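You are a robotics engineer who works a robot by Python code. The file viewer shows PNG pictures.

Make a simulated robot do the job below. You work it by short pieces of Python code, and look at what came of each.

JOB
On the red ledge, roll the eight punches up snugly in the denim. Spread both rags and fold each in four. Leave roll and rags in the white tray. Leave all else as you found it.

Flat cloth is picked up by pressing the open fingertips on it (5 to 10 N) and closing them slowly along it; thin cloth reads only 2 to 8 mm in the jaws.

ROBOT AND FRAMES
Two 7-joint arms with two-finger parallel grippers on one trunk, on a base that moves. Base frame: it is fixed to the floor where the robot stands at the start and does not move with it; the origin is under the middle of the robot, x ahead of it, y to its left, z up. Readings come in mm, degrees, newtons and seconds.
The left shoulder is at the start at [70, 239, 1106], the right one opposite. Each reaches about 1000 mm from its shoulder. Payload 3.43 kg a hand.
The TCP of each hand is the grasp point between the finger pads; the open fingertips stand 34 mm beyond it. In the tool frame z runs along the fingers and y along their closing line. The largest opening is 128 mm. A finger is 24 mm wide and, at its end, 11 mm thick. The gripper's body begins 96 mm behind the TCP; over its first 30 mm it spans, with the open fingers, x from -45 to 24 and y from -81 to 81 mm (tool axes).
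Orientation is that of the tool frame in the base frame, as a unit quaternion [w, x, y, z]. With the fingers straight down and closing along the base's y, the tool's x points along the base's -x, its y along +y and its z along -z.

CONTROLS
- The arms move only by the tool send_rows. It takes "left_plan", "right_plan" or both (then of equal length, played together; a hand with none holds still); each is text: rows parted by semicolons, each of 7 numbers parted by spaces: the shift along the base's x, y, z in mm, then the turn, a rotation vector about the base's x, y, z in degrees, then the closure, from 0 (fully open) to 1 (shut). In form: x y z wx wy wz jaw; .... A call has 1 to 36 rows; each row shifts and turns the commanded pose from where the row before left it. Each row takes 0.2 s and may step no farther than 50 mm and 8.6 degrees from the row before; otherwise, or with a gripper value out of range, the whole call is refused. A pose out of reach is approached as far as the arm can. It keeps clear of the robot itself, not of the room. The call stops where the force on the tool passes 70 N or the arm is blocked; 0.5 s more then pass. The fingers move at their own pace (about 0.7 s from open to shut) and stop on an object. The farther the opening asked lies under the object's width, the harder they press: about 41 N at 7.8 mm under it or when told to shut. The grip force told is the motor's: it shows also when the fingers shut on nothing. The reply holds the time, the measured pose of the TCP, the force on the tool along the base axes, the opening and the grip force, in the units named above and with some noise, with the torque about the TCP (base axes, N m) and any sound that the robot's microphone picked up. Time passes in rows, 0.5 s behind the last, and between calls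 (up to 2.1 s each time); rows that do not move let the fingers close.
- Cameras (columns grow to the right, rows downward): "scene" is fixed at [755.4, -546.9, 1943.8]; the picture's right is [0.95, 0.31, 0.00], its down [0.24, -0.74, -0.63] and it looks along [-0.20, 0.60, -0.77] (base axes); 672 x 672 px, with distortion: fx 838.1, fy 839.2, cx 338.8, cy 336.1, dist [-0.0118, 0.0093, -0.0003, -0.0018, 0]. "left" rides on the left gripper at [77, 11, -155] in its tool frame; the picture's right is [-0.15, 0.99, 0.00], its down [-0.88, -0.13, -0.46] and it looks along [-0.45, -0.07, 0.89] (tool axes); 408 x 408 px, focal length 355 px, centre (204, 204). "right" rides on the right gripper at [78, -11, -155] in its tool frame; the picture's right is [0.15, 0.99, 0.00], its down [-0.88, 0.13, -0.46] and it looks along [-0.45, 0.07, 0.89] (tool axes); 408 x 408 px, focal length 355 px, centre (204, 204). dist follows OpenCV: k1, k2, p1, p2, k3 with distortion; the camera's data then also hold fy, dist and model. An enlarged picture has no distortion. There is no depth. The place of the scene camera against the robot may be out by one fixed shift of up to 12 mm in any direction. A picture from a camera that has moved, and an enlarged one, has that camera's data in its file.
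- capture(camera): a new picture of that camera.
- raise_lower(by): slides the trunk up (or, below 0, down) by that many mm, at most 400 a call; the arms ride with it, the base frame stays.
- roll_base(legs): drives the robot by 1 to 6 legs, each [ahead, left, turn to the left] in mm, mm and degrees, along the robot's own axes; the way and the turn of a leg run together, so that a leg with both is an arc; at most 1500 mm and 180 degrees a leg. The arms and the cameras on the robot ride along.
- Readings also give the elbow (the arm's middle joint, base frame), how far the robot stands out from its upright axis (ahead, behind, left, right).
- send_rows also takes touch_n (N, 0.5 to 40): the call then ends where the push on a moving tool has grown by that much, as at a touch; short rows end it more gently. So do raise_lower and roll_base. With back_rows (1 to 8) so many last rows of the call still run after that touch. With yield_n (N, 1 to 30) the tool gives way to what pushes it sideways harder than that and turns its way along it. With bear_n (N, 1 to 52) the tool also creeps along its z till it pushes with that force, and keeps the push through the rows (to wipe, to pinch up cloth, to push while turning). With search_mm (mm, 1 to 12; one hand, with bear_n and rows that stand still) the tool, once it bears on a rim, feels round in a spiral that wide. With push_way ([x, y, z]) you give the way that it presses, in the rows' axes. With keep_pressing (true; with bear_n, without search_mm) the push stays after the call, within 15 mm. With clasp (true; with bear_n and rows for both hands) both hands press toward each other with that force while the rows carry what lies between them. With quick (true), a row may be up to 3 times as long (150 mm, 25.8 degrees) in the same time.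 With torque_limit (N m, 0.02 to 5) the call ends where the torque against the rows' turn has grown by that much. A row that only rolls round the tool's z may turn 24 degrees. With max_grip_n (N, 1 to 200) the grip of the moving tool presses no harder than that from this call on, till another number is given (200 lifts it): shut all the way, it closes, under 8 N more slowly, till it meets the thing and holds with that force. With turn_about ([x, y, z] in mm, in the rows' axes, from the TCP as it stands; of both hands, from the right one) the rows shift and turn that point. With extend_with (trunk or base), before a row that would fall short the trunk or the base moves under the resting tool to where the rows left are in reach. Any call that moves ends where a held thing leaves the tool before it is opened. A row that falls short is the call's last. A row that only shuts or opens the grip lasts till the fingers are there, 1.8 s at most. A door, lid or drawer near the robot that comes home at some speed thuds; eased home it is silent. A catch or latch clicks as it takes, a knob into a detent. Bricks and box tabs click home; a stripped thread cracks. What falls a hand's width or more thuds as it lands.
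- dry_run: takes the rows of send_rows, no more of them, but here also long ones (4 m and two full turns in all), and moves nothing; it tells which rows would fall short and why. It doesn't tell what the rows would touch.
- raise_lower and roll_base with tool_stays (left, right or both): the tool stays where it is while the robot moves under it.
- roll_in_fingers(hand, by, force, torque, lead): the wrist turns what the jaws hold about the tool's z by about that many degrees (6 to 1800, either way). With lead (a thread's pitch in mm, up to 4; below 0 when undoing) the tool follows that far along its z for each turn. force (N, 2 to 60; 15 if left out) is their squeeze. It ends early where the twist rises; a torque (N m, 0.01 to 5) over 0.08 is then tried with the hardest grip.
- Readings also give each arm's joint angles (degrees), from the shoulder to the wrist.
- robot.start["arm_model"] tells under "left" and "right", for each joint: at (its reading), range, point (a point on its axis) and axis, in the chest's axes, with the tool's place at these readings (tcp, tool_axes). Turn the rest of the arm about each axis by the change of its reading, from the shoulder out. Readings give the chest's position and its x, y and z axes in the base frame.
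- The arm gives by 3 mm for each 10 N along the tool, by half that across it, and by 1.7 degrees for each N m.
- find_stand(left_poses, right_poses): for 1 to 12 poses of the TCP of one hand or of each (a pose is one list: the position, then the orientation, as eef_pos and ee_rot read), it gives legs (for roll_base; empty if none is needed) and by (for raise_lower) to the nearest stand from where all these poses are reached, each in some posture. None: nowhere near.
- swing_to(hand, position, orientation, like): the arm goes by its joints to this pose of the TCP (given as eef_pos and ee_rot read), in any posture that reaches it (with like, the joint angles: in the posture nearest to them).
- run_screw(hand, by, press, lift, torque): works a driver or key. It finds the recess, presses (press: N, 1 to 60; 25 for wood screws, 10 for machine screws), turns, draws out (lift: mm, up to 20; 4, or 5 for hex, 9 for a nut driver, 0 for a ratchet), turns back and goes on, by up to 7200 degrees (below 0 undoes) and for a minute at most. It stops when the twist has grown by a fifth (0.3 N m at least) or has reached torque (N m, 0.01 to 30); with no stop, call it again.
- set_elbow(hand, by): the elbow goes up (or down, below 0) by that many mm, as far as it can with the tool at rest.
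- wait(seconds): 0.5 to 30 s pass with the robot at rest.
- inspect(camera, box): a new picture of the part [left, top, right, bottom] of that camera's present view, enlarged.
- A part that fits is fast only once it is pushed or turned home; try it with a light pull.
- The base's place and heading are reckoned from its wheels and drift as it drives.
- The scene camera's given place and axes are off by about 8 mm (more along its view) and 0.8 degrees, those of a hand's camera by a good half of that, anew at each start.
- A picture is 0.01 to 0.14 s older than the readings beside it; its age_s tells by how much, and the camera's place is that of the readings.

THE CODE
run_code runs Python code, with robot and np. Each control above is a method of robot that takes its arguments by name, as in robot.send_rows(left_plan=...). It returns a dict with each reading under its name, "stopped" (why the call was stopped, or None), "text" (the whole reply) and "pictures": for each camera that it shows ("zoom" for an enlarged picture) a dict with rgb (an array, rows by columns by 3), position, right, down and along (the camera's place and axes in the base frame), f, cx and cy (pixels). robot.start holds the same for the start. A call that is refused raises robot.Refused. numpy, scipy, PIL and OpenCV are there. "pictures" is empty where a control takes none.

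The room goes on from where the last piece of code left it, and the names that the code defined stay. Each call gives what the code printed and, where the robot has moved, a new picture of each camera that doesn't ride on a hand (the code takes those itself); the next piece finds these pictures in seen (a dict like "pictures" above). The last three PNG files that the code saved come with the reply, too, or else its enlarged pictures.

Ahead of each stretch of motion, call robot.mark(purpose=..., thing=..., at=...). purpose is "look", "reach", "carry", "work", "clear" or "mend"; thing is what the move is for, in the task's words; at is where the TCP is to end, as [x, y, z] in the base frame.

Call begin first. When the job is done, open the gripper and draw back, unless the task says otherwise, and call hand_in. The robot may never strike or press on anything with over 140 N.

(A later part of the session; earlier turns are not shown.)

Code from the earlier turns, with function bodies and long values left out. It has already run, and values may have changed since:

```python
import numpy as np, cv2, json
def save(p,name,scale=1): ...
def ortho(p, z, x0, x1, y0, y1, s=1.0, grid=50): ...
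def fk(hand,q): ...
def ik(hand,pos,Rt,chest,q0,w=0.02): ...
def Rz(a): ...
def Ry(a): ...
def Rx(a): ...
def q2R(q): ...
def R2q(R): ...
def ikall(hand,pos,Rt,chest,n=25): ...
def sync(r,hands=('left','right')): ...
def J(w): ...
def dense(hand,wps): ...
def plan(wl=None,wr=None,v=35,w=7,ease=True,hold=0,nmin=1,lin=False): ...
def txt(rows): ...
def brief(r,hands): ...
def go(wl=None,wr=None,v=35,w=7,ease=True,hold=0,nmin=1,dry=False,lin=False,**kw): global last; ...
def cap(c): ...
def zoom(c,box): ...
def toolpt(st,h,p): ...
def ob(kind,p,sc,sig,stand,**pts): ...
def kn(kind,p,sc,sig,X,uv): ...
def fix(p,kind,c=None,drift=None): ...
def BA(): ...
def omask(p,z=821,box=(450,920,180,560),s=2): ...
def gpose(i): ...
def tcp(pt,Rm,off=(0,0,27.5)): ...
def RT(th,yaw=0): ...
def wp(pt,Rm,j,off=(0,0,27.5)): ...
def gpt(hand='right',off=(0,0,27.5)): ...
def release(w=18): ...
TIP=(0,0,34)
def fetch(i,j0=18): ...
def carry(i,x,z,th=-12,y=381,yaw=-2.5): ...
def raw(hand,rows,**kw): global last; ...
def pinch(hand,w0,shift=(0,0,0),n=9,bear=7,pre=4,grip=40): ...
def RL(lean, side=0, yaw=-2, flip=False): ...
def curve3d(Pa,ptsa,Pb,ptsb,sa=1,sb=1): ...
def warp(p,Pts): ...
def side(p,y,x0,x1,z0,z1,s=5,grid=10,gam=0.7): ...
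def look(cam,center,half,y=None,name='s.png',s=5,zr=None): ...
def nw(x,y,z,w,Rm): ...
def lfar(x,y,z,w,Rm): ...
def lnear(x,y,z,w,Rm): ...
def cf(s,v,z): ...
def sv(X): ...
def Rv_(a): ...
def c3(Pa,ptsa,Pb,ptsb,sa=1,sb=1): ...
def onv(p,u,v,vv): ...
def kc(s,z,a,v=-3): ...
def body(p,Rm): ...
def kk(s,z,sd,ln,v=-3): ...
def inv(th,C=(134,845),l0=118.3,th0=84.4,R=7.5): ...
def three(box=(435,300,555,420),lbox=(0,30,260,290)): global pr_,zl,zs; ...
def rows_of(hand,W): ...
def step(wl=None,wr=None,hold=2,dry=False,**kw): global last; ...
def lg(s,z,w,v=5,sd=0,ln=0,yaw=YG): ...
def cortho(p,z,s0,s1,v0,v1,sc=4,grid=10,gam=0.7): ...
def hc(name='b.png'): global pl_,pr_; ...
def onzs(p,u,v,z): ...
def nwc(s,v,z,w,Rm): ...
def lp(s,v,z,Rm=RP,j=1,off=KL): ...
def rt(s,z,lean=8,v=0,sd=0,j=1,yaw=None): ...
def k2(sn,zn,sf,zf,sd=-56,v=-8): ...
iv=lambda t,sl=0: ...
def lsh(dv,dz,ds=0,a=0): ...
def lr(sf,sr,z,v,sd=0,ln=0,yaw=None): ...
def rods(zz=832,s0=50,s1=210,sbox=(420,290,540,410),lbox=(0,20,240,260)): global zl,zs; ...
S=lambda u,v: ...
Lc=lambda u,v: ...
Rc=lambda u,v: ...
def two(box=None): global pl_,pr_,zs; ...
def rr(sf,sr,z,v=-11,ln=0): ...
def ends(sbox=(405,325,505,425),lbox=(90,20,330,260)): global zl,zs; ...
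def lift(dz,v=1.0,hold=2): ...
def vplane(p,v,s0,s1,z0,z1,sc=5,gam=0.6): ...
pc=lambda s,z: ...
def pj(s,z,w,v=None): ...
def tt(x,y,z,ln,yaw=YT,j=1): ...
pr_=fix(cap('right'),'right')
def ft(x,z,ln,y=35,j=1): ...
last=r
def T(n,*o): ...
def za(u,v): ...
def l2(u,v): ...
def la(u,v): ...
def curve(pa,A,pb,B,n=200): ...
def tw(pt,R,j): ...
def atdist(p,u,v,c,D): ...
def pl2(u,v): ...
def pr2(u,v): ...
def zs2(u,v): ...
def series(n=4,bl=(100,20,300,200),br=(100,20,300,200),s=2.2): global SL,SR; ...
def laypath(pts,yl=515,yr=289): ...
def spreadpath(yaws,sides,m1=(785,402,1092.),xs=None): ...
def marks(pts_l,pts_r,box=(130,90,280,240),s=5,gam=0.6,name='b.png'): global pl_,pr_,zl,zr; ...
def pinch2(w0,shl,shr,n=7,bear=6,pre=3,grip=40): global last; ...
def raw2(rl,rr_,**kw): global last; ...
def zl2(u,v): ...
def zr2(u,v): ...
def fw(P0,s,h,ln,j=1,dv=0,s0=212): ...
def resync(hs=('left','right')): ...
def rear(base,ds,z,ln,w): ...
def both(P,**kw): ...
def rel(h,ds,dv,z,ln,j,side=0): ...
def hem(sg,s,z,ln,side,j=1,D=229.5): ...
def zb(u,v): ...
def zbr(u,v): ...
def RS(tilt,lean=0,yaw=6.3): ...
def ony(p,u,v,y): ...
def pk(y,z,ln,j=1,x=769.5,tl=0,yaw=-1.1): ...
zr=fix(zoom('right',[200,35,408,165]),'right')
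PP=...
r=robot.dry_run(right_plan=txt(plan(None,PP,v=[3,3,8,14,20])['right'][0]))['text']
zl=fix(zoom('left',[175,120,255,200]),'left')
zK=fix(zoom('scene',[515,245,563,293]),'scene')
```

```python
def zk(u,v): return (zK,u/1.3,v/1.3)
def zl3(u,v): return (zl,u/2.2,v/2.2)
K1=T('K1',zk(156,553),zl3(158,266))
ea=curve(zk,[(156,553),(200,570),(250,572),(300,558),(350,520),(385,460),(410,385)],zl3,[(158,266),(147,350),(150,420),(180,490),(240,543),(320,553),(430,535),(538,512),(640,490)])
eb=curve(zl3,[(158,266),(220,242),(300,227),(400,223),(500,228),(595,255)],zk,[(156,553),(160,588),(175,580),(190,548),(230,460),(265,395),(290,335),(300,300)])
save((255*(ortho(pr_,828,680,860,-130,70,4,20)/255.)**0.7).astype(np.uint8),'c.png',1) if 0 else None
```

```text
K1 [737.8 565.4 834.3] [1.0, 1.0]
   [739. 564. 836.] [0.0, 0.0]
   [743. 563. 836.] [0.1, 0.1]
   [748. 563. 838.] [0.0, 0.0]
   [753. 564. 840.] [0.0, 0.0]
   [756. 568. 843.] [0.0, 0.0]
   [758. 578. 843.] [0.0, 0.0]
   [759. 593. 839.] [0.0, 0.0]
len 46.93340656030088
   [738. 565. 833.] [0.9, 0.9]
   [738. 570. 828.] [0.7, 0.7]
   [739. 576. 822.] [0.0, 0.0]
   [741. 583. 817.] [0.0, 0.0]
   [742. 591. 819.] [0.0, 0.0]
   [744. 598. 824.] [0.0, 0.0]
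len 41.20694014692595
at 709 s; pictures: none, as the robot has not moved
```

```python
robot.mark(purpose='reach',thing='beige rag',at=[746,560,860])
RB=RS(0,20,yaw=4)
WL=[tw([730,572,905],RS(0,7,yaw=2),J(28)),tw([740,564,875],RS(0,15,yaw=3),J(26)),tw([745,560,852],RB,J(24))]
WR=[tw([725,60,965],RL(0,12,yaw=45),J(30)),tw([665,230,965],RL(0,42,yaw=0),J(38)),tw([620,335,940],RL(0,68,yaw=-35),J(44))]
r=robot.dry_run(**{h+'_plan':txt(x[0]) for h,x in plan(WL,WR,v=35,w=8).items()})['text'];print(r)
if 'every row' in r:
    go(wl=WL,wr=WR,v=35,w=8)
    marks(list(ea)+list(eb),[],box=(130,90,280,240),gam=1.0)
    two([310,400,570,660]); marks(list(ea)+list(eb),[],box=(130,90,280,240),gam=1.0)
```

```text
every row is in reach
t=713.1 stopped=None
 left pos [745.8 549.1 883.6] err [-0.   0.7 -0.3] [-0.1  0.1 -0. ] F [-1.4, 1.4, 1.1] T [-0.28, -0.26, -0.08] w 23.1 g 0.1 q [  96    9 -100   73   90 -101   66] el [564.0, 752.0, 1144.0]
 right pos [602.2 308.  953.2] err [ 0.3 -1.2  0.5] [-0.5  0.3  0.2] F [0.6, -3.5, 0.8] T [0.17, 0.13, 0.47] w 43.2 g 0.0 q [  81   72  -92  136 -127   20   30] el [303.0, -160.0, 1080.0]
 left joints allow a turn about the tool's z of: [230.0, -100.0] | right joints allow a turn about the tool's z of: [160.0, -240.0]
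at 713 s; pictures: scene, a.png, b.png
```

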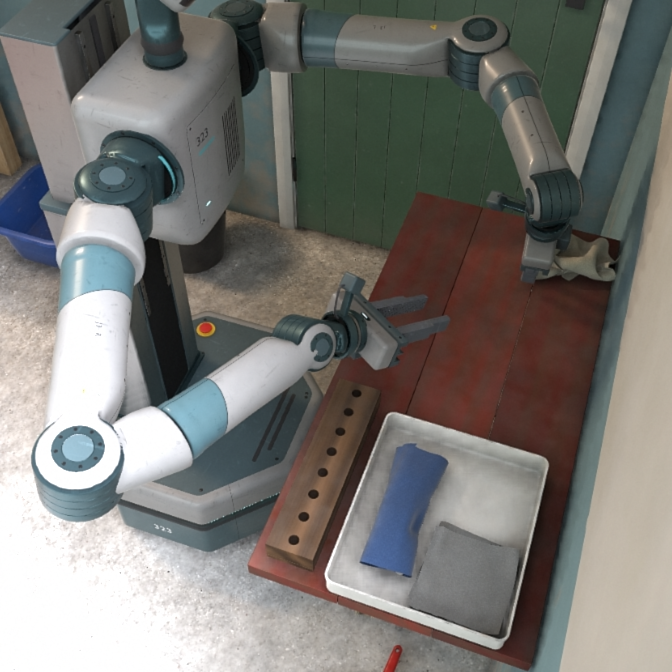

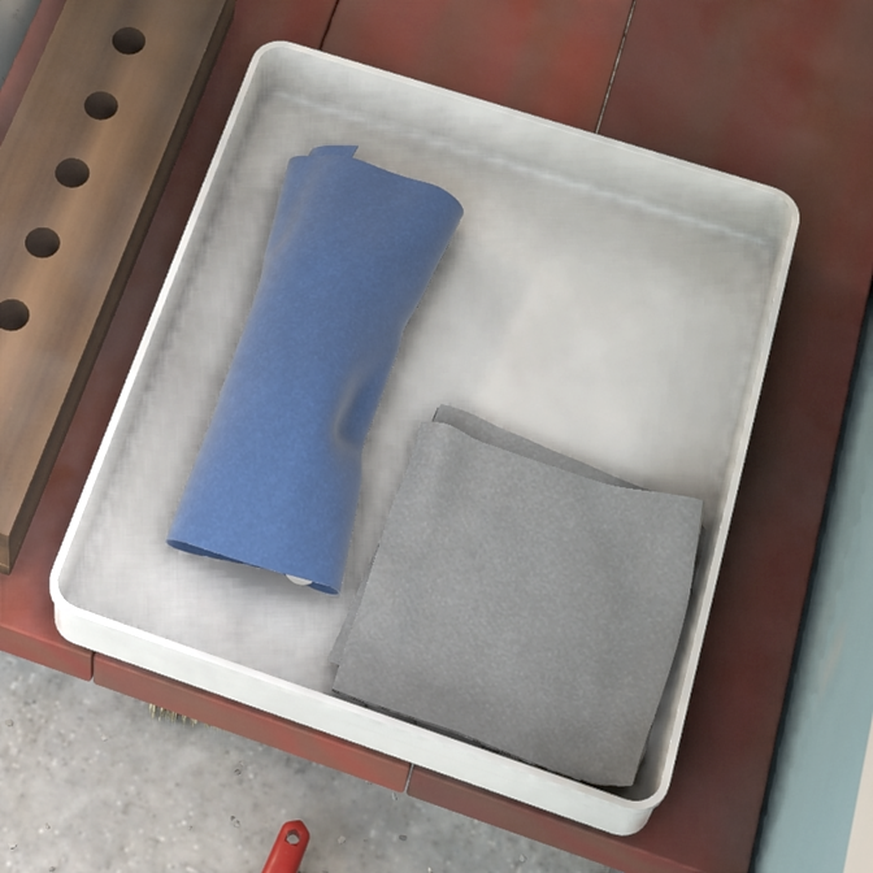

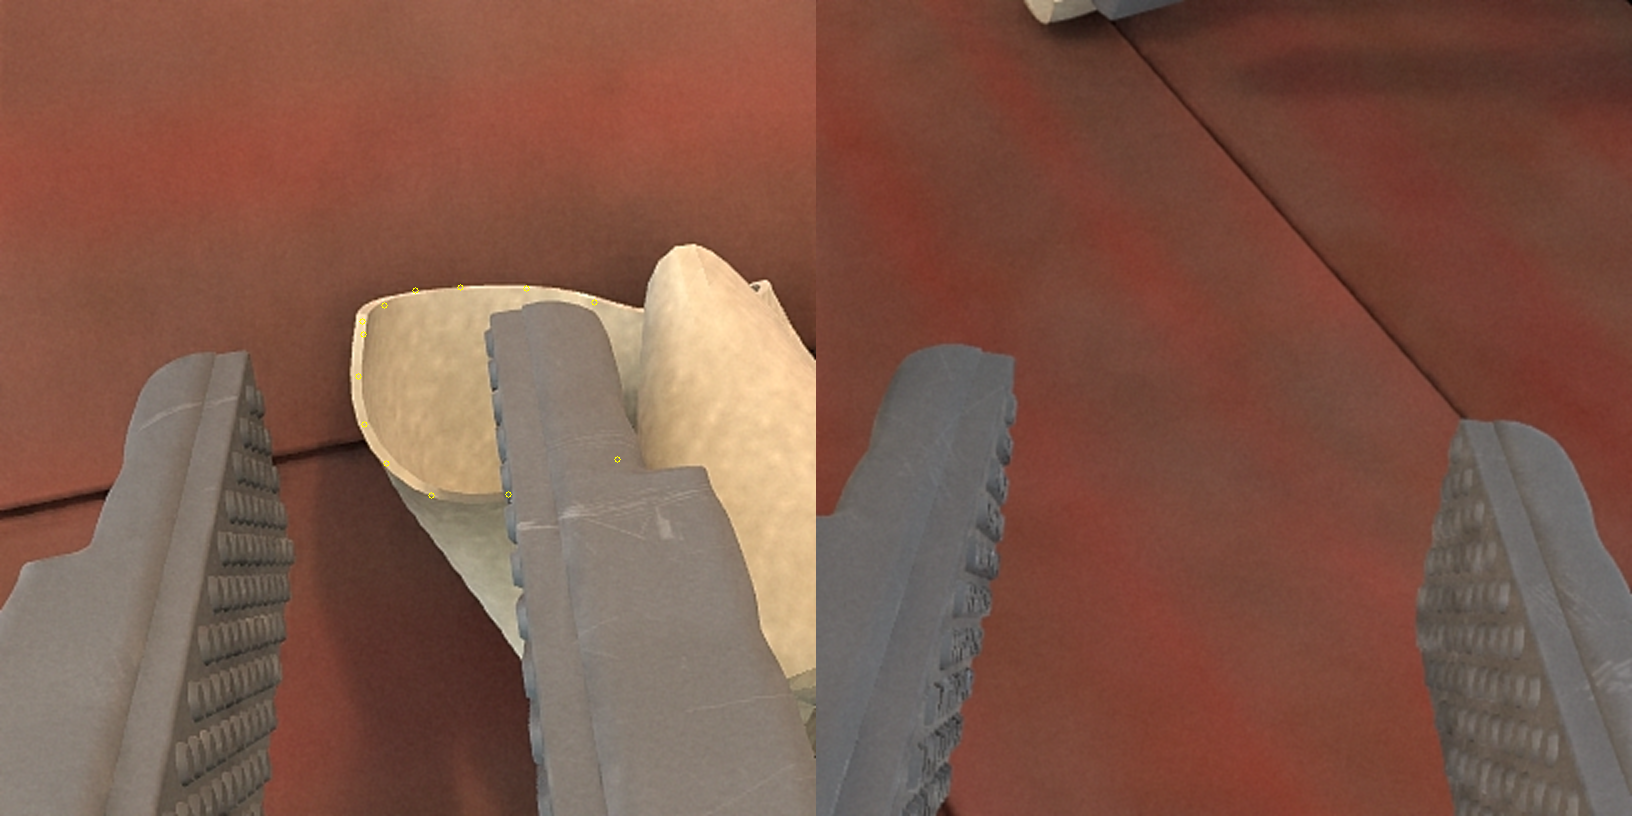

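```python
go(wl=[tw([744,566,829.5],RB,J(24))],v=9)
step(wl=[tw([744,y,z],RB,J(w)) for y,z,w in [(568,828.6,18),(570.5,827.6,12),(573,826.8,6),(575,826.5,0)]],hold=3,max_grip_n=40)
marks([],[],box=(130,90,280,240),gam=1.0)
```

```text
t=714.5 stopped=None
 left pos [745.1 554.6 861.4] err [ 0.3  0.2 -0. ] [-0.1  0.1 -0. ] F [-1.4, 0.7, 0.7] T [-0.19, -0.26, -0.06] w 23.1 g 0.1 q [  94   10 -100   73   89 -100   66] el [564.0, 757.0, 1130.0]
 left joints allow a turn about the tool's z of: [230.0, -100.0]
t=716.0 stopped=None
 left pos [745.1 563.4 858.7] err [0.3 0.  0.3] [0.  0.3 0. ] F [-1.1, 0.7, 2.4] T [-0.21, -0.26, -0.1] w 1.7 g 41.0 q [  94   11 -102   74   89  -99   66] el [564.0, 764.0, 1133.0]
 left joints allow a turn about the tool's z of: [230.0, -100.0]
at 716 s; pictures: scene, b.png
```

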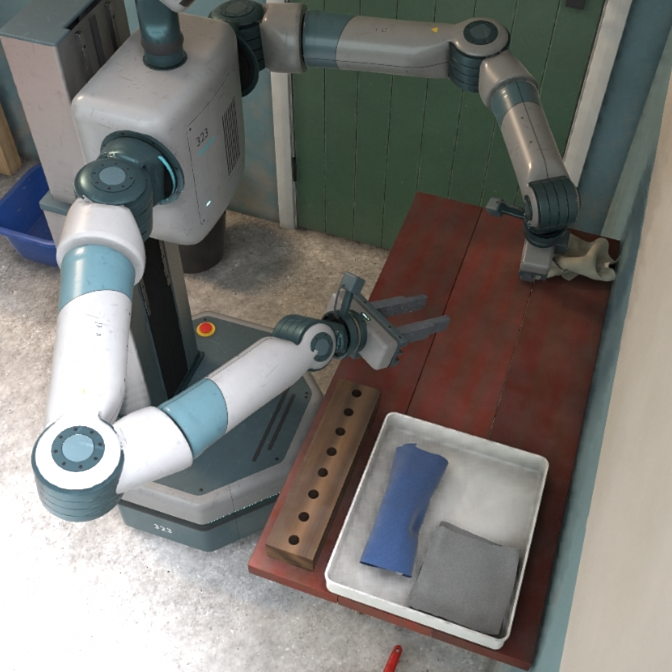

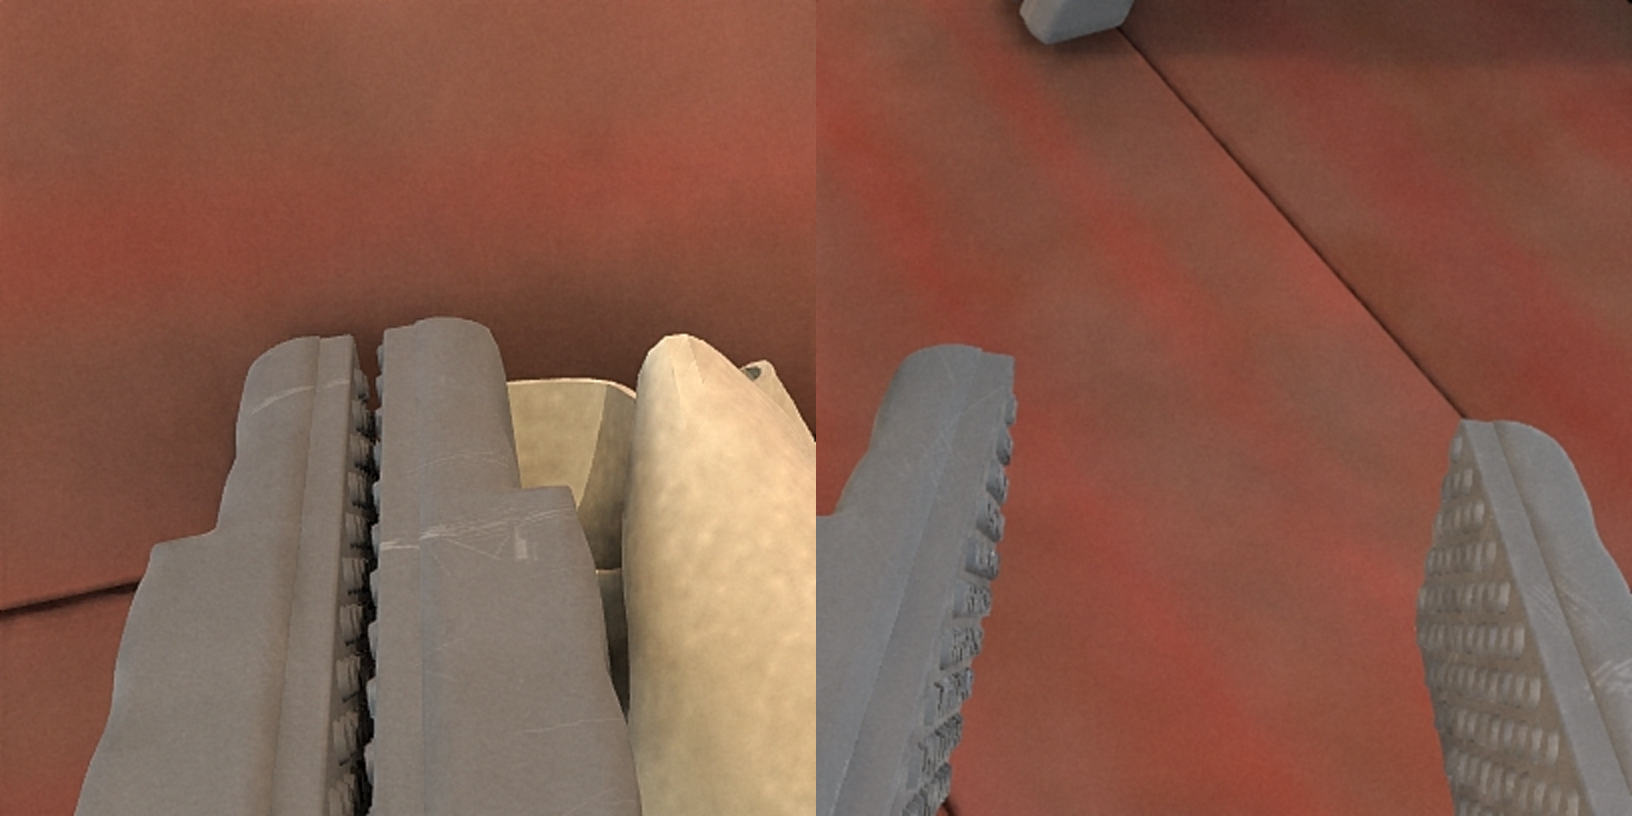

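```python
robot.mark(purpose='work',thing='beige rag',at=[690,480,1184])
W=[tw([738,566,880],RS(0,15,yaw=6),1),tw([718,530,1000],RS(0,5,yaw=16),1),tw([698,492,1100],RL(0,0,yaw=116),1),tw([690,480,1150],RL(0,0,yaw=120),1)]
go(wl=W,v=[16,26,22,12],w=6,hold=3)
two([420,130,620,330])
```

```text
t=720.7 stopped=None
 left pos [ 690.7  480.2 1183.5] err [ 0.7  0.2 -0.5] [-0.1  0.3  0. ] F [0.2, 1.1, -1.0] T [-0.17, 0.03, -0.04] w 1.7 g 41.6 q [ 120    9  -91   67  117 -104   91] el [507.0, 752.0, 1324.0]
 left joints allow a turn about the tool's z of: [260.0, -100.0]
at 723 s; pictures: scene, b.png, a.png
```

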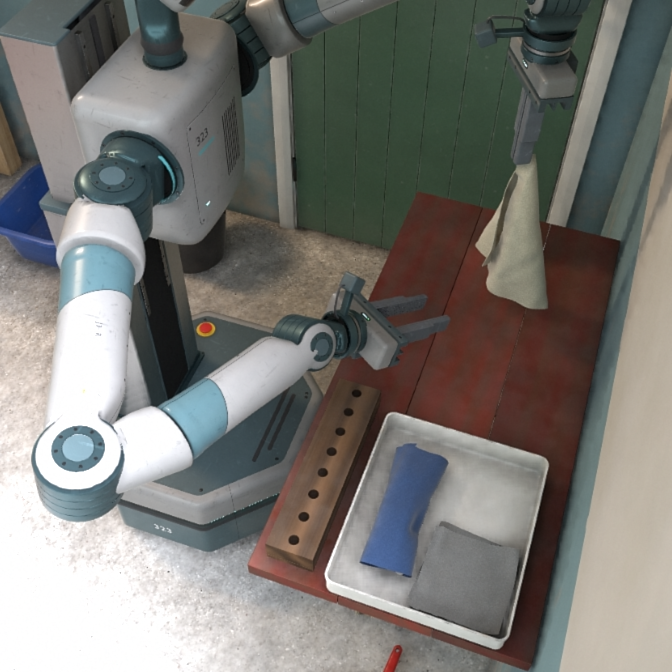

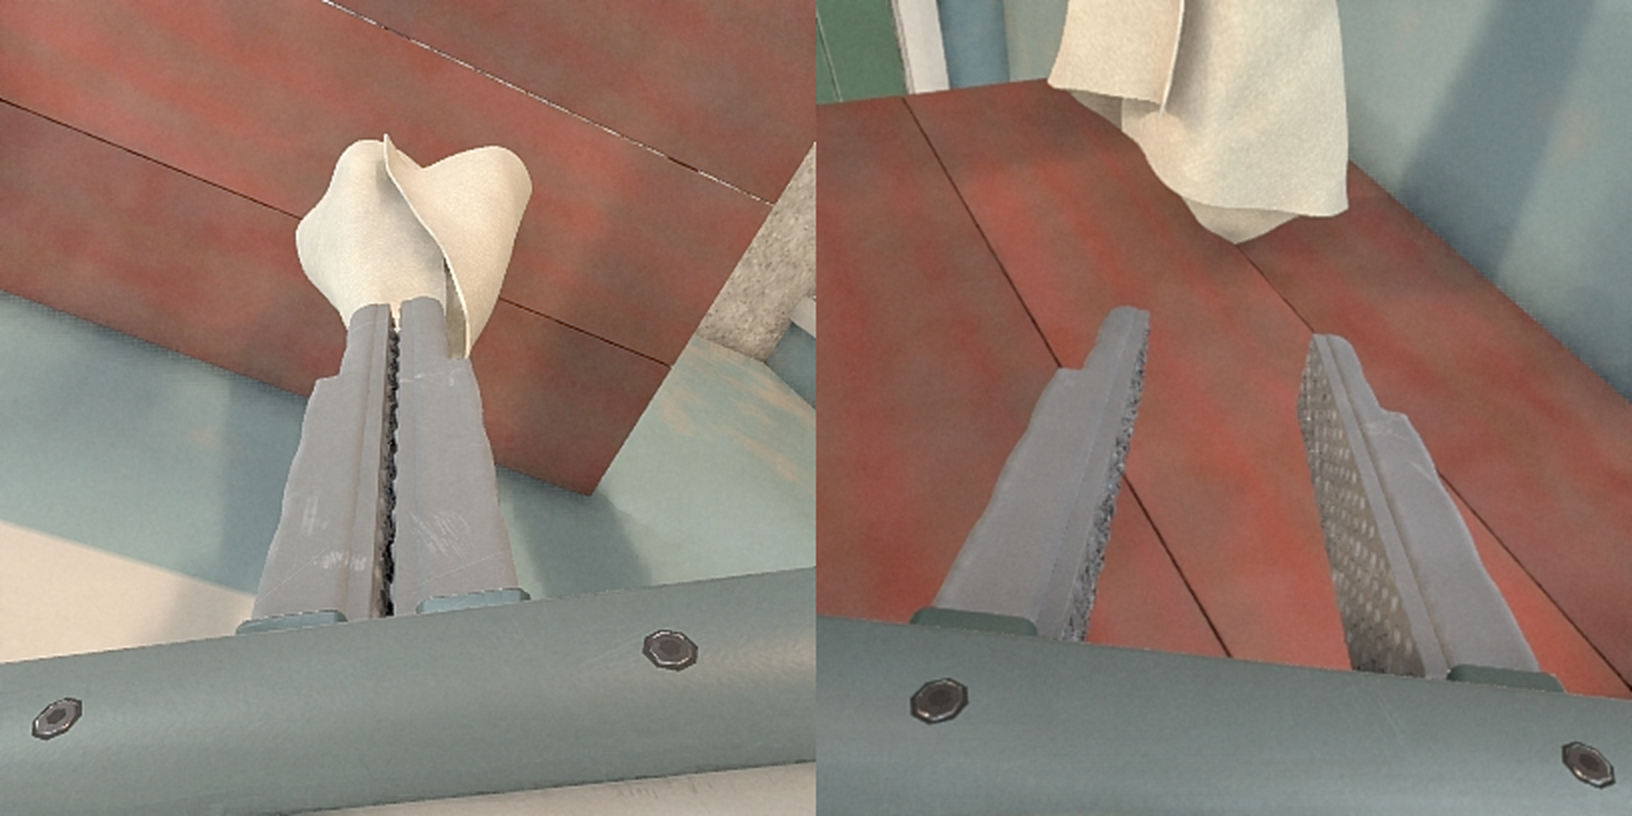

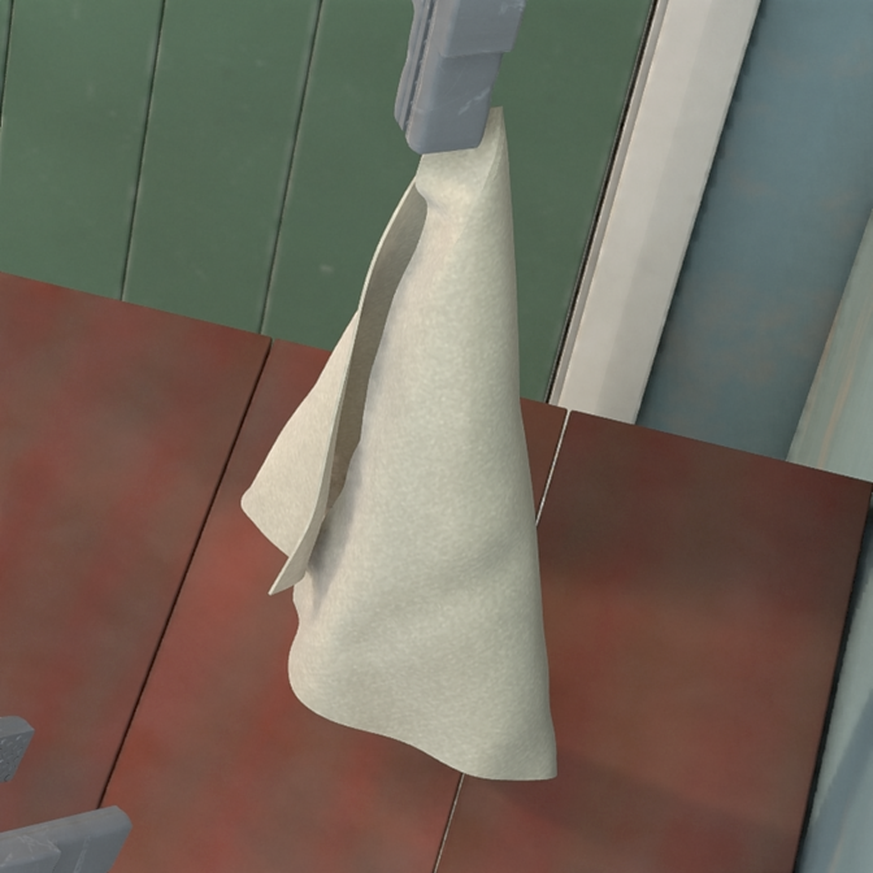

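```python
tipL=gpt('left',TIP)
T('E2',pl2(386,133),pr2(1163,110));T('E2 s',pr2(1163,110),zs2(270,595));T('bottom',pr2(1237,243),pl2(400,330))
def rotpath(yend,x=565,y=480,z=1128):
    n=6;WL=[];WR=[]
    for k in range(1,n+1):
        s=k/n;WL.append(tw([690+(x-690)*s,480+(y-480)*s,1150+(z-1150)*max(0,3*s-2)],RL(0,0,yaw=120+(yend-120)*s),1))
        WR.append(tw([620+(572-620)*s,335+(345-335)*s,940-12*s],RL(0,68+8*s,yaw=-35+35*s),J(40)))
    return WL,WR
for ye,x in ((-165,565),(-160,590),(-175,545)):
    WL,WR=rotpath(ye,x)
    pl=plan(WL,WR,v=30,w=8.4,ease=False);N=len(pl['left'][0])
    print(ye,x,N,robot.dry_run(left_plan=txt(pl['left'][0][:36]),right_plan=txt(pl['right'][0][:36]))['text'])
    print(np.round(ik('left',WL[-1][0],WL[-1][1],np.array(last['chest position']),np.array([125,15,-95,95,120,-100,-165.]))[0]))
```

```text
E2 [665.4 458.8 944.3] [1.7, 1.7]
E2 s [669.7 460.1 941. ] [2.1, 2.1]
bottom [799.8 534.  794.2] [18.9, 18.9]
-165 565 34 every row is in reach
[ 118.   16.  -82.   96.  119. -102. -170.]
-160 590 34 every row is in reach
[ 118.   16.  -84.   91.  118. -102. -170.]
-175 545 36 every row is in reach
[ 110.   15.  -69.   99.  115. -111. -172.]
at 723 s; pictures: scene
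```

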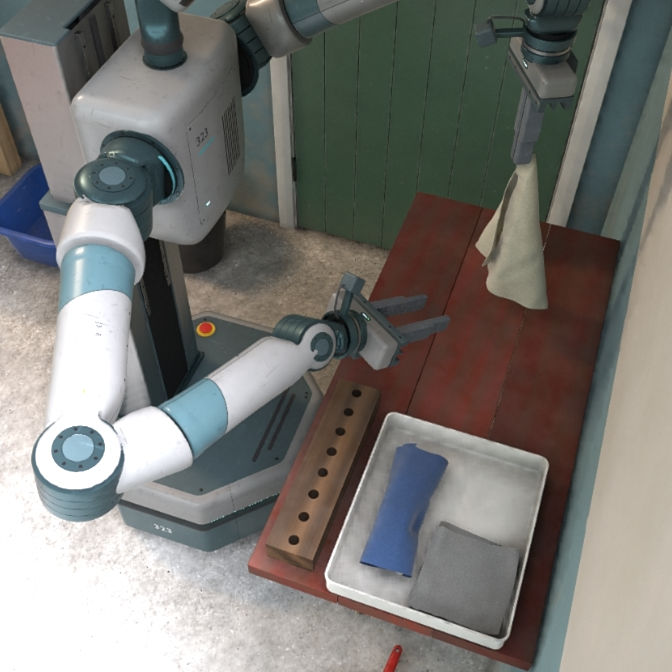

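```python
robot.mark(purpose='reach',thing='beige rag (second corner)',at=[572,420,925])
wt=np.r_[0.3,0.6,0.85,np.ones(30),0.85,0.6,0.3];S=np.cumsum(wt)/wt.sum()
sm=lambda s:s*s*(3-2*s)
WL=[tw([690-125*sm(s),480,1150-22*sm(max(0,3*s-2))],RL(0,0,yaw=120-282*s),1) for s in S]
WR=[tw([620-48*sm(s),335+10*sm(s),940-12*s],RL(0,68+8*s,yaw=-35+33*sm(s)),J(40)) for s in S]
step(wl=WL,wr=WR,hold=0)
robot.wait(seconds=4)
series(4,bl=(100,20,300,200),br=(100,0,300,180),s=2)
zs=fix(zoom('scene',[380,130,560,330]),'scene'); save((255*(zs['rgb']/255.)**0.8).astype(np.uint8),'a.png',1.3)
```

```text
t=730.6 stopped=None
 left pos [ 565.   480.1 1162. ] err [0.  0.1 0. ] [-0.1 -0.2 -0. ] F [0.2, 1.2, -0.8] T [-0.21, 0.04, 0.03] w 1.7 g 41.0 q [ 116   16  -77   96  117 -105 -165] el [514.0, 801.0, 1296.0]
 right pos [570.4 311.5 936.5] err [-0.4 -0.5  0.3] [-0.1 -0.1 -0.1] F [1.4, -4.1, 0.8] T [0.08, 0.08, 0.31] w 40.1 g 0.0 q [ 63  68 -75 117 -31  40 -79] el [314.0, -148.0, 1028.0]
 left joints allow a turn about the tool's z of: [10.0, -360.0] | right joints allow a turn about the tool's z of: [300.0, -120.0]
at 737 s; pictures: scene, c.png, a.png
```

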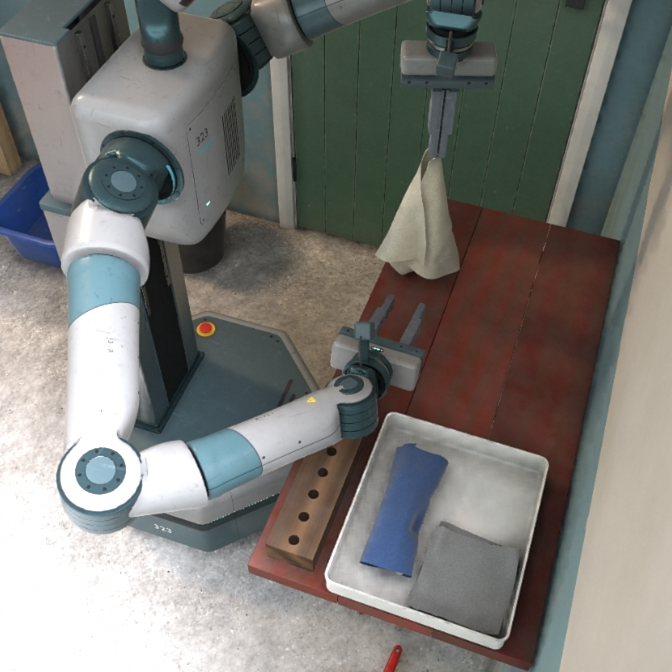

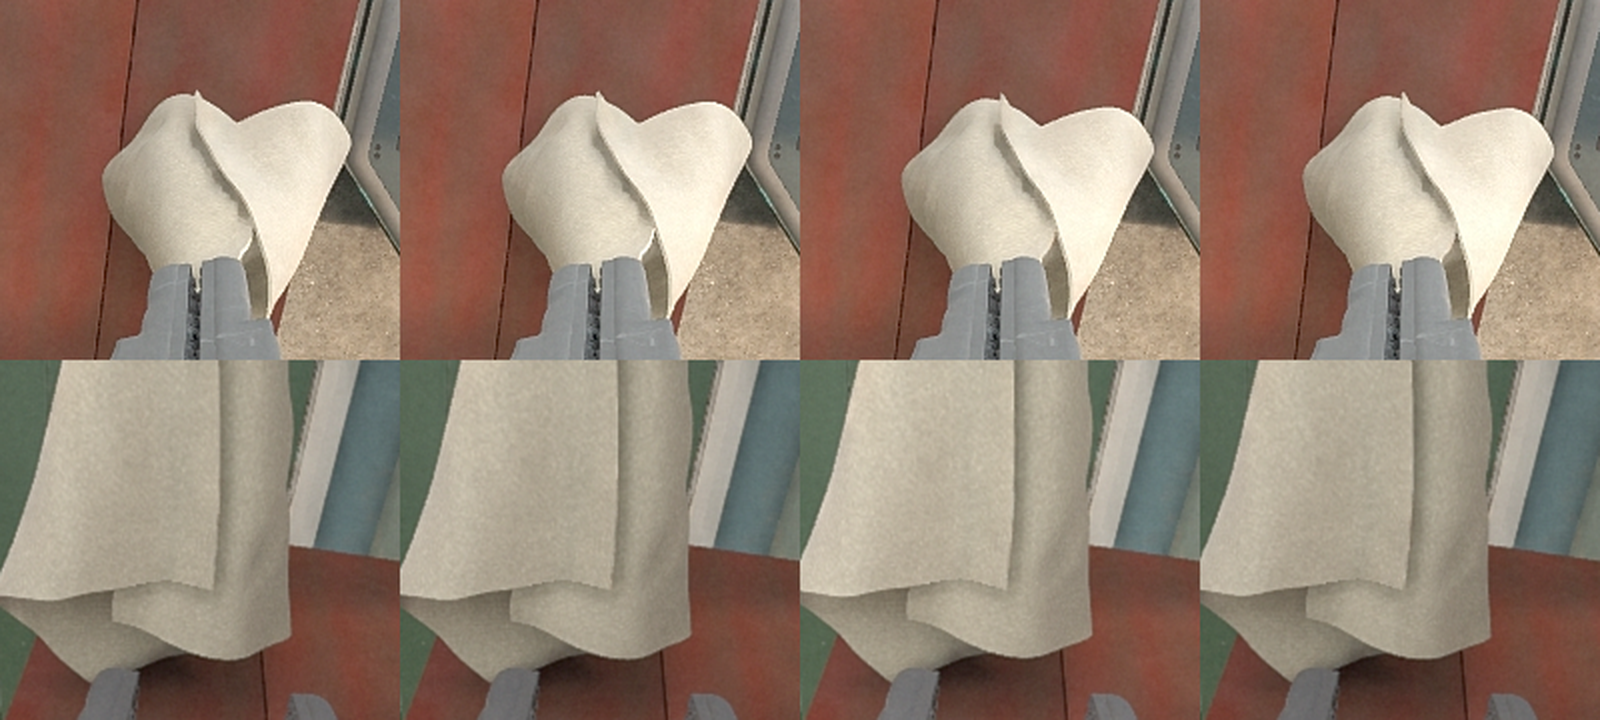

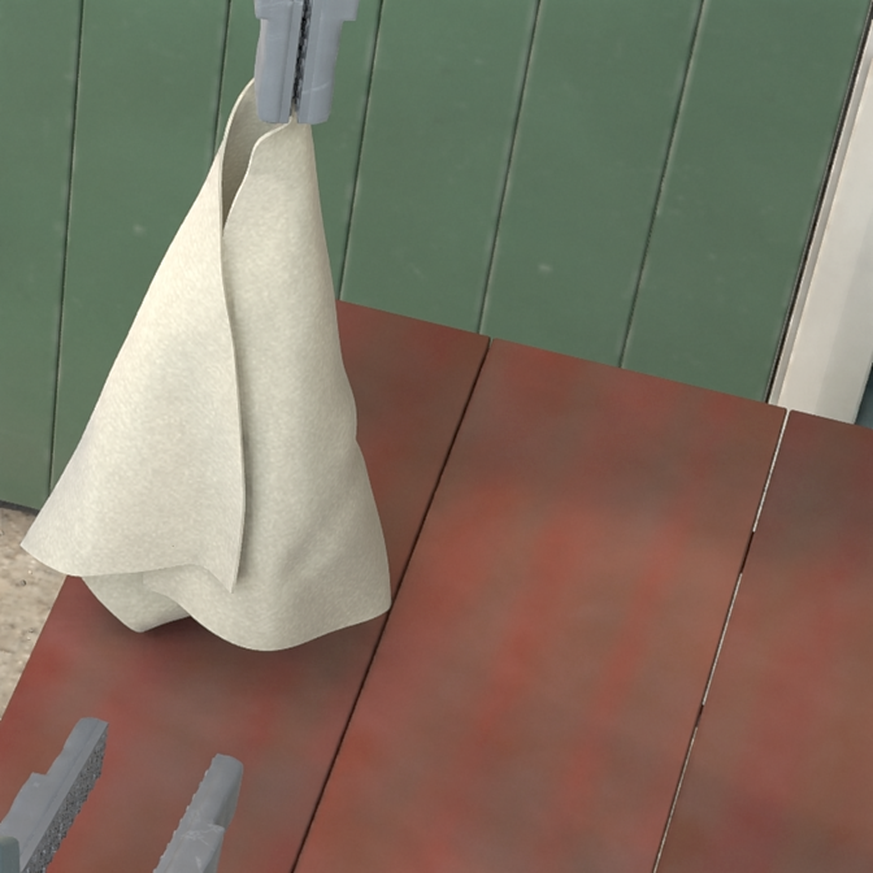

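```python
tipL=gpt('left',TIP)
zl=fix(zoom('left',[160,45,250,135]),'left');zr=fix(zoom('right',[150,50,250,150]),'right')
save(np.hstack([(255*(p['rgb']/255.)**1.5).astype(np.uint8) for p in (zl,zr)]),'b.png',2)
K2=T('K2',(SL[3],100+(1404-1200)/2,20+92/2),(SR[3],100+(1407-1200)/2,(588-360)/2),zs2(233,591));print(np.linalg.norm(K2-tipL))
```

```text
K2 [573.  449.4 917.2] [1.1, 0.8, 1.5]
213.1694893095349
at 737 s; pictures: b.png
```

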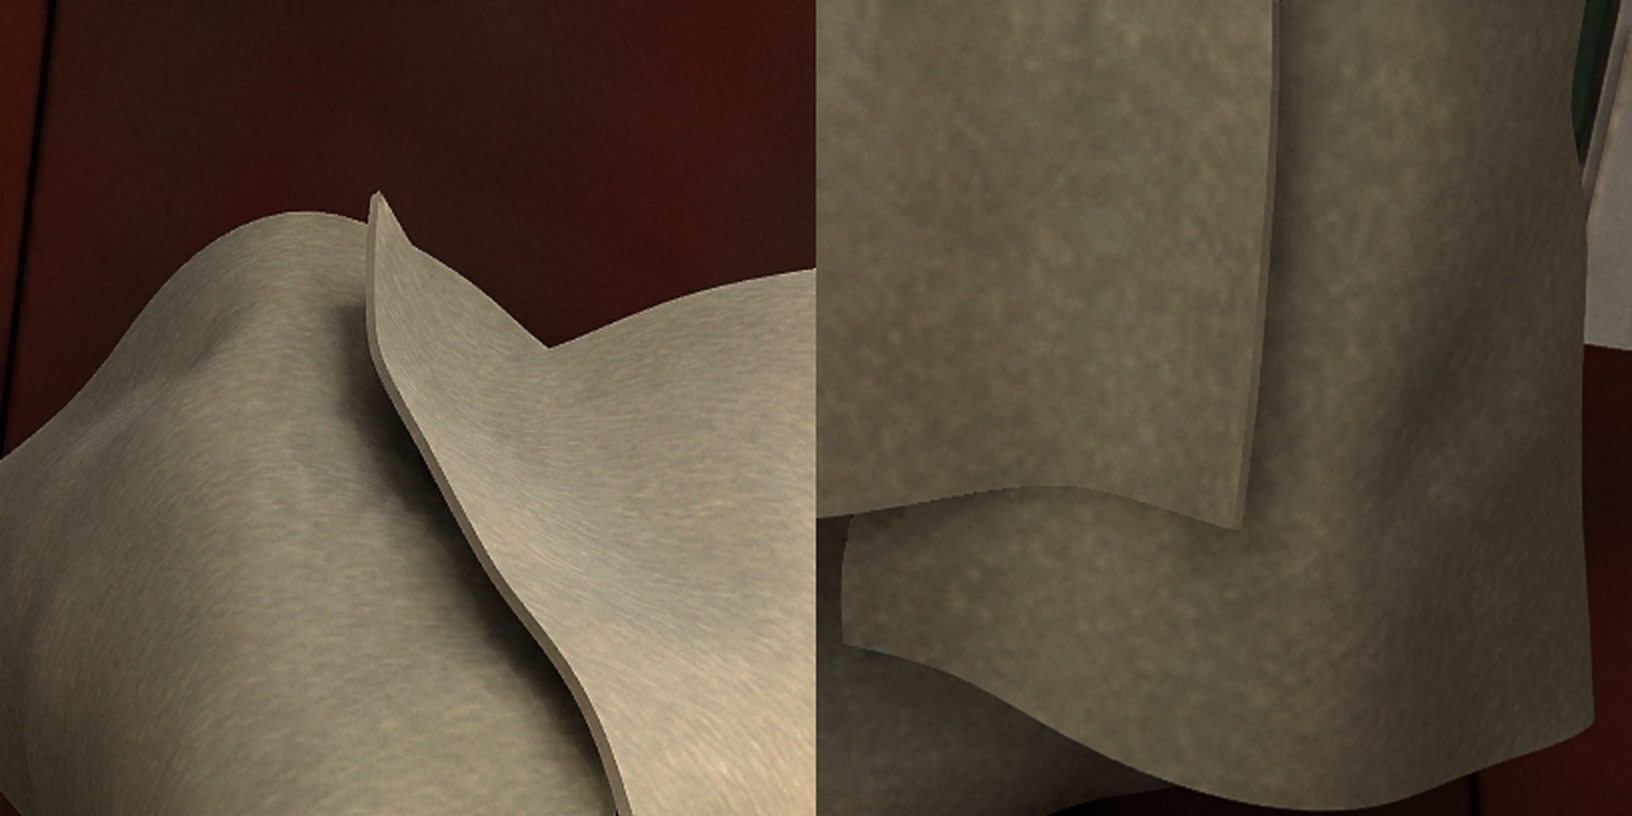

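```python
K2=T('K2',zl2(378,191),zr2(1238,528))
print('up edge');e1=curve(zr2,[(1238,528),(1250,420),(1262,300),(1272,150),(1277,10)],zl2,[(378,191),(372,240),(371,310),(380,365),(425,450),(480,550),(560,665),(605,760),(625,815)])
print('bottom edge');e2_=curve(zr2,[(1238,528),(1180,510),(1120,494),(1050,486),(980,492),(900,508),(820,517)],zl2,[(378,191),(412,245),(450,290),(500,330),(548,348),(640,310),(720,285),(815,268)])
print('inner hem');e3=curve(zr2,[(1592,720),(1500,765),(1400,800),(1320,809),(1230,797),(1140,768),(1050,722)],zl2,[(0,460),(70,400),(140,310),(200,250),(290,212),(365,222),(412,245),(470,283),(548,348)])
```

```text
K2 [572.  449.1 915.6] [0.4, 0.4]
up edge
   [572. 455. 913.] [0.0, 0.0]
   [572. 457. 923.] [0.0, 0.0]
   [571. 459. 935.] [0.0, 0.0]
   [570. 462. 948.] [0.0, 0.0]
   [569. 463. 960.] [0.0, 0.0]
len 48.774345362630086
bottom edge
   [572. 450. 915.] [0.1, 0.1]
   [566. 456. 913.] [0.1, 0.1]
   [560. 460. 912.] [0.0, 0.0]
   [553. 463. 910.] [0.1, 0.1]
   [546. 463. 909.] [0.1, 0.1]
   [538. 457. 909.] [0.0, 0.0]
   [531. 454. 908.] [0.1, 0.1]
len 49.128522056529405
inner hem
   [619. 495. 874.] [2.5, 2.5]
   [610. 490. 869.] [0.0, 0.0]
   [596. 467. 876.] [0.0, 0.0]
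   [586. 459. 879.] [0.0, 0.0]
   [576. 457. 880.] [0.1, 0.1]
   [566. 459. 881.] [0.1, 0.1]
   [556. 463. 883.] [0.0, 0.0]
len 83.82411554713136
at 737 s; pictures: none, as the robot has not moved
```

```python
RR=RL(0,78,yaw=30);dz=RR[:,2];print(dz)
Gp=np.array([559,464.5,925.5])
go(wr=[tw([584,395,934],RL(0,77,yaw=18),J(28)),tw(Gp-38*dz,RR,J(22)),tw(Gp,RR,J(22))],v=[22,18,8],hold=2)
marks([],[],box=(140,50,270,180),gam=1.3)
```

```text
[-0.5  0.8 -0.2]
t=739.8 stopped=None
 right pos [575.9 435.1 932.6] err [ 0.3 -0.6  0. ] [-0.1 -0.4  0.2] F [1.5, -5.0, 1.0] T [0.07, 0.0, -0.2] w 22.1 g 0.0 q [ 68  41 -76  97 -30  67 -84] el [464.0, -18.0, 988.0]
 right joints allow a turn about the tool's z of: [300.0, -120.0]
at 740 s; pictures: scene, b.png
```

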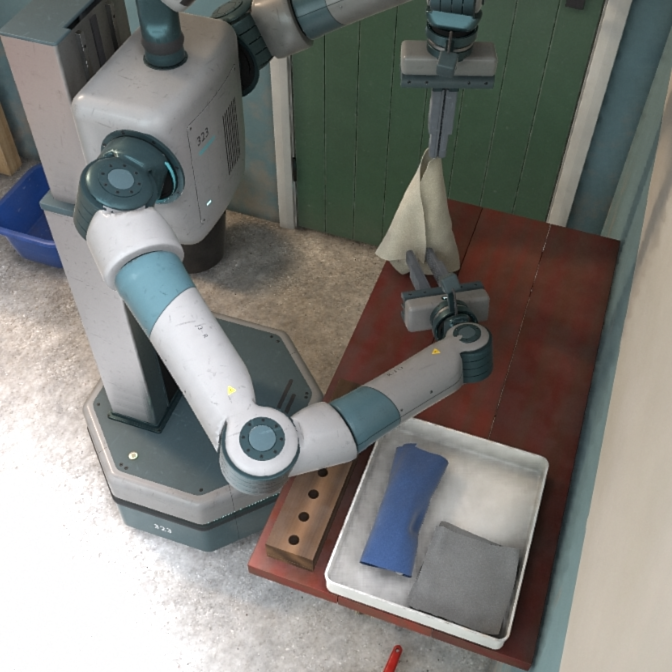

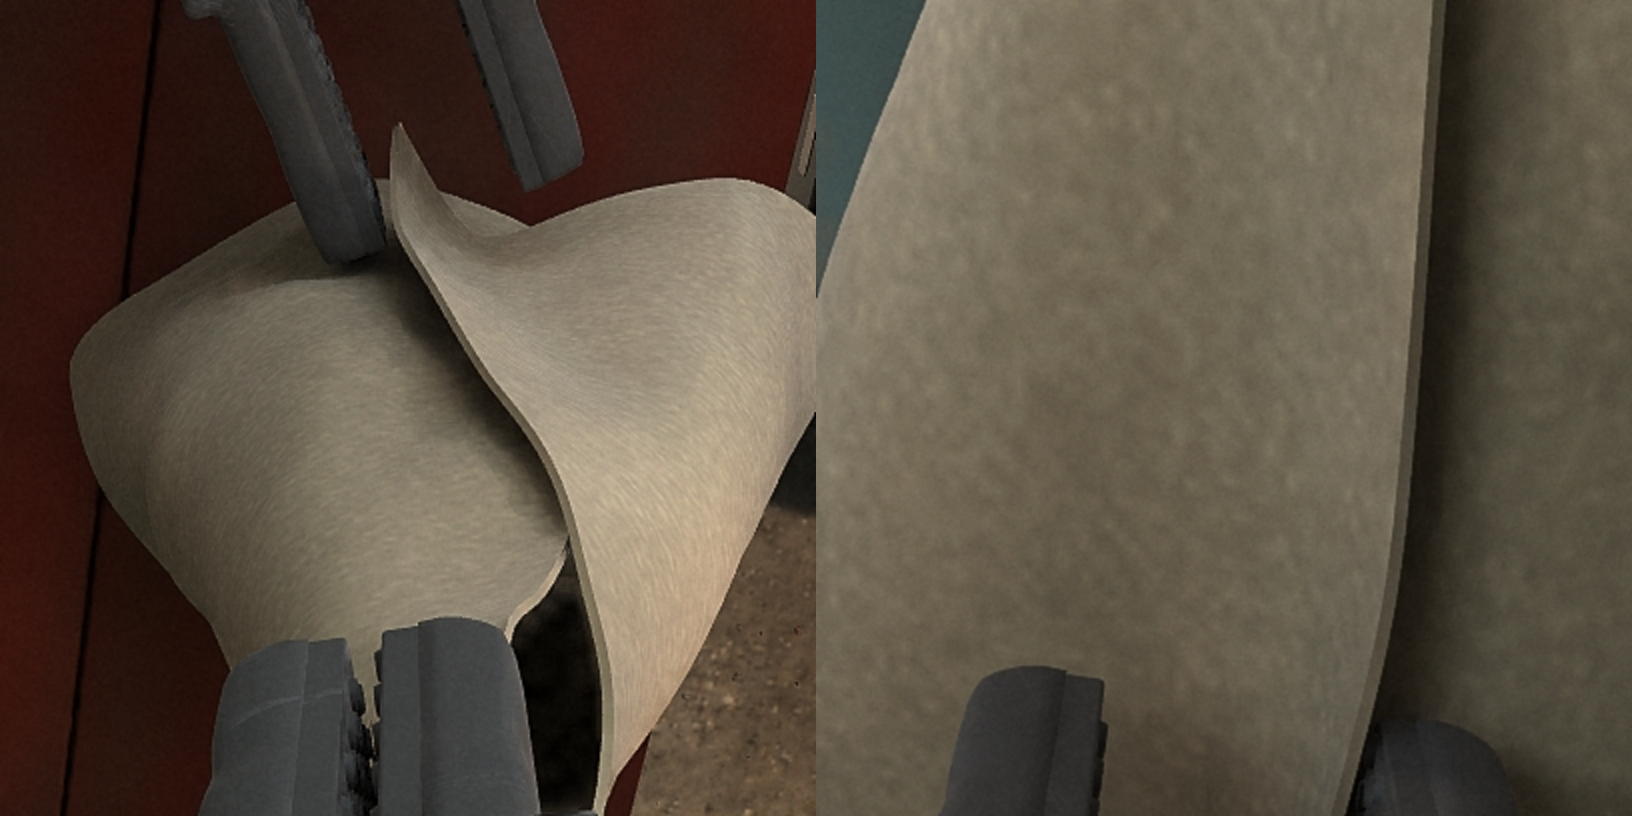

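```python
cd=np.array([0.866,0.5,0])
step(wr=[tw(Gp+cd*a_,RR,J(w)) for a_,w in [(2.5,15),(5,8),(7,0)]],hold=3,max_grip_n=40)
marks([],[],box=(140,50,270,180),gam=1.3)
```

```text
t=741.7 stopped=None
 right pos [581.9 438.6 932.8] err [ 0.2 -0.6  0.2] [-0.  -0.3  0.1] F [0.1, -5.3, 0.4] T [0.16, 0.0, -0.45] w 1.7 g 40.8 q [ 69  40 -76  95 -30  67 -84] el [468.0, -12.0, 987.0]
 right joints allow a turn about the tool's z of: [300.0, -110.0]
at 742 s; pictures: scene, b.png
```

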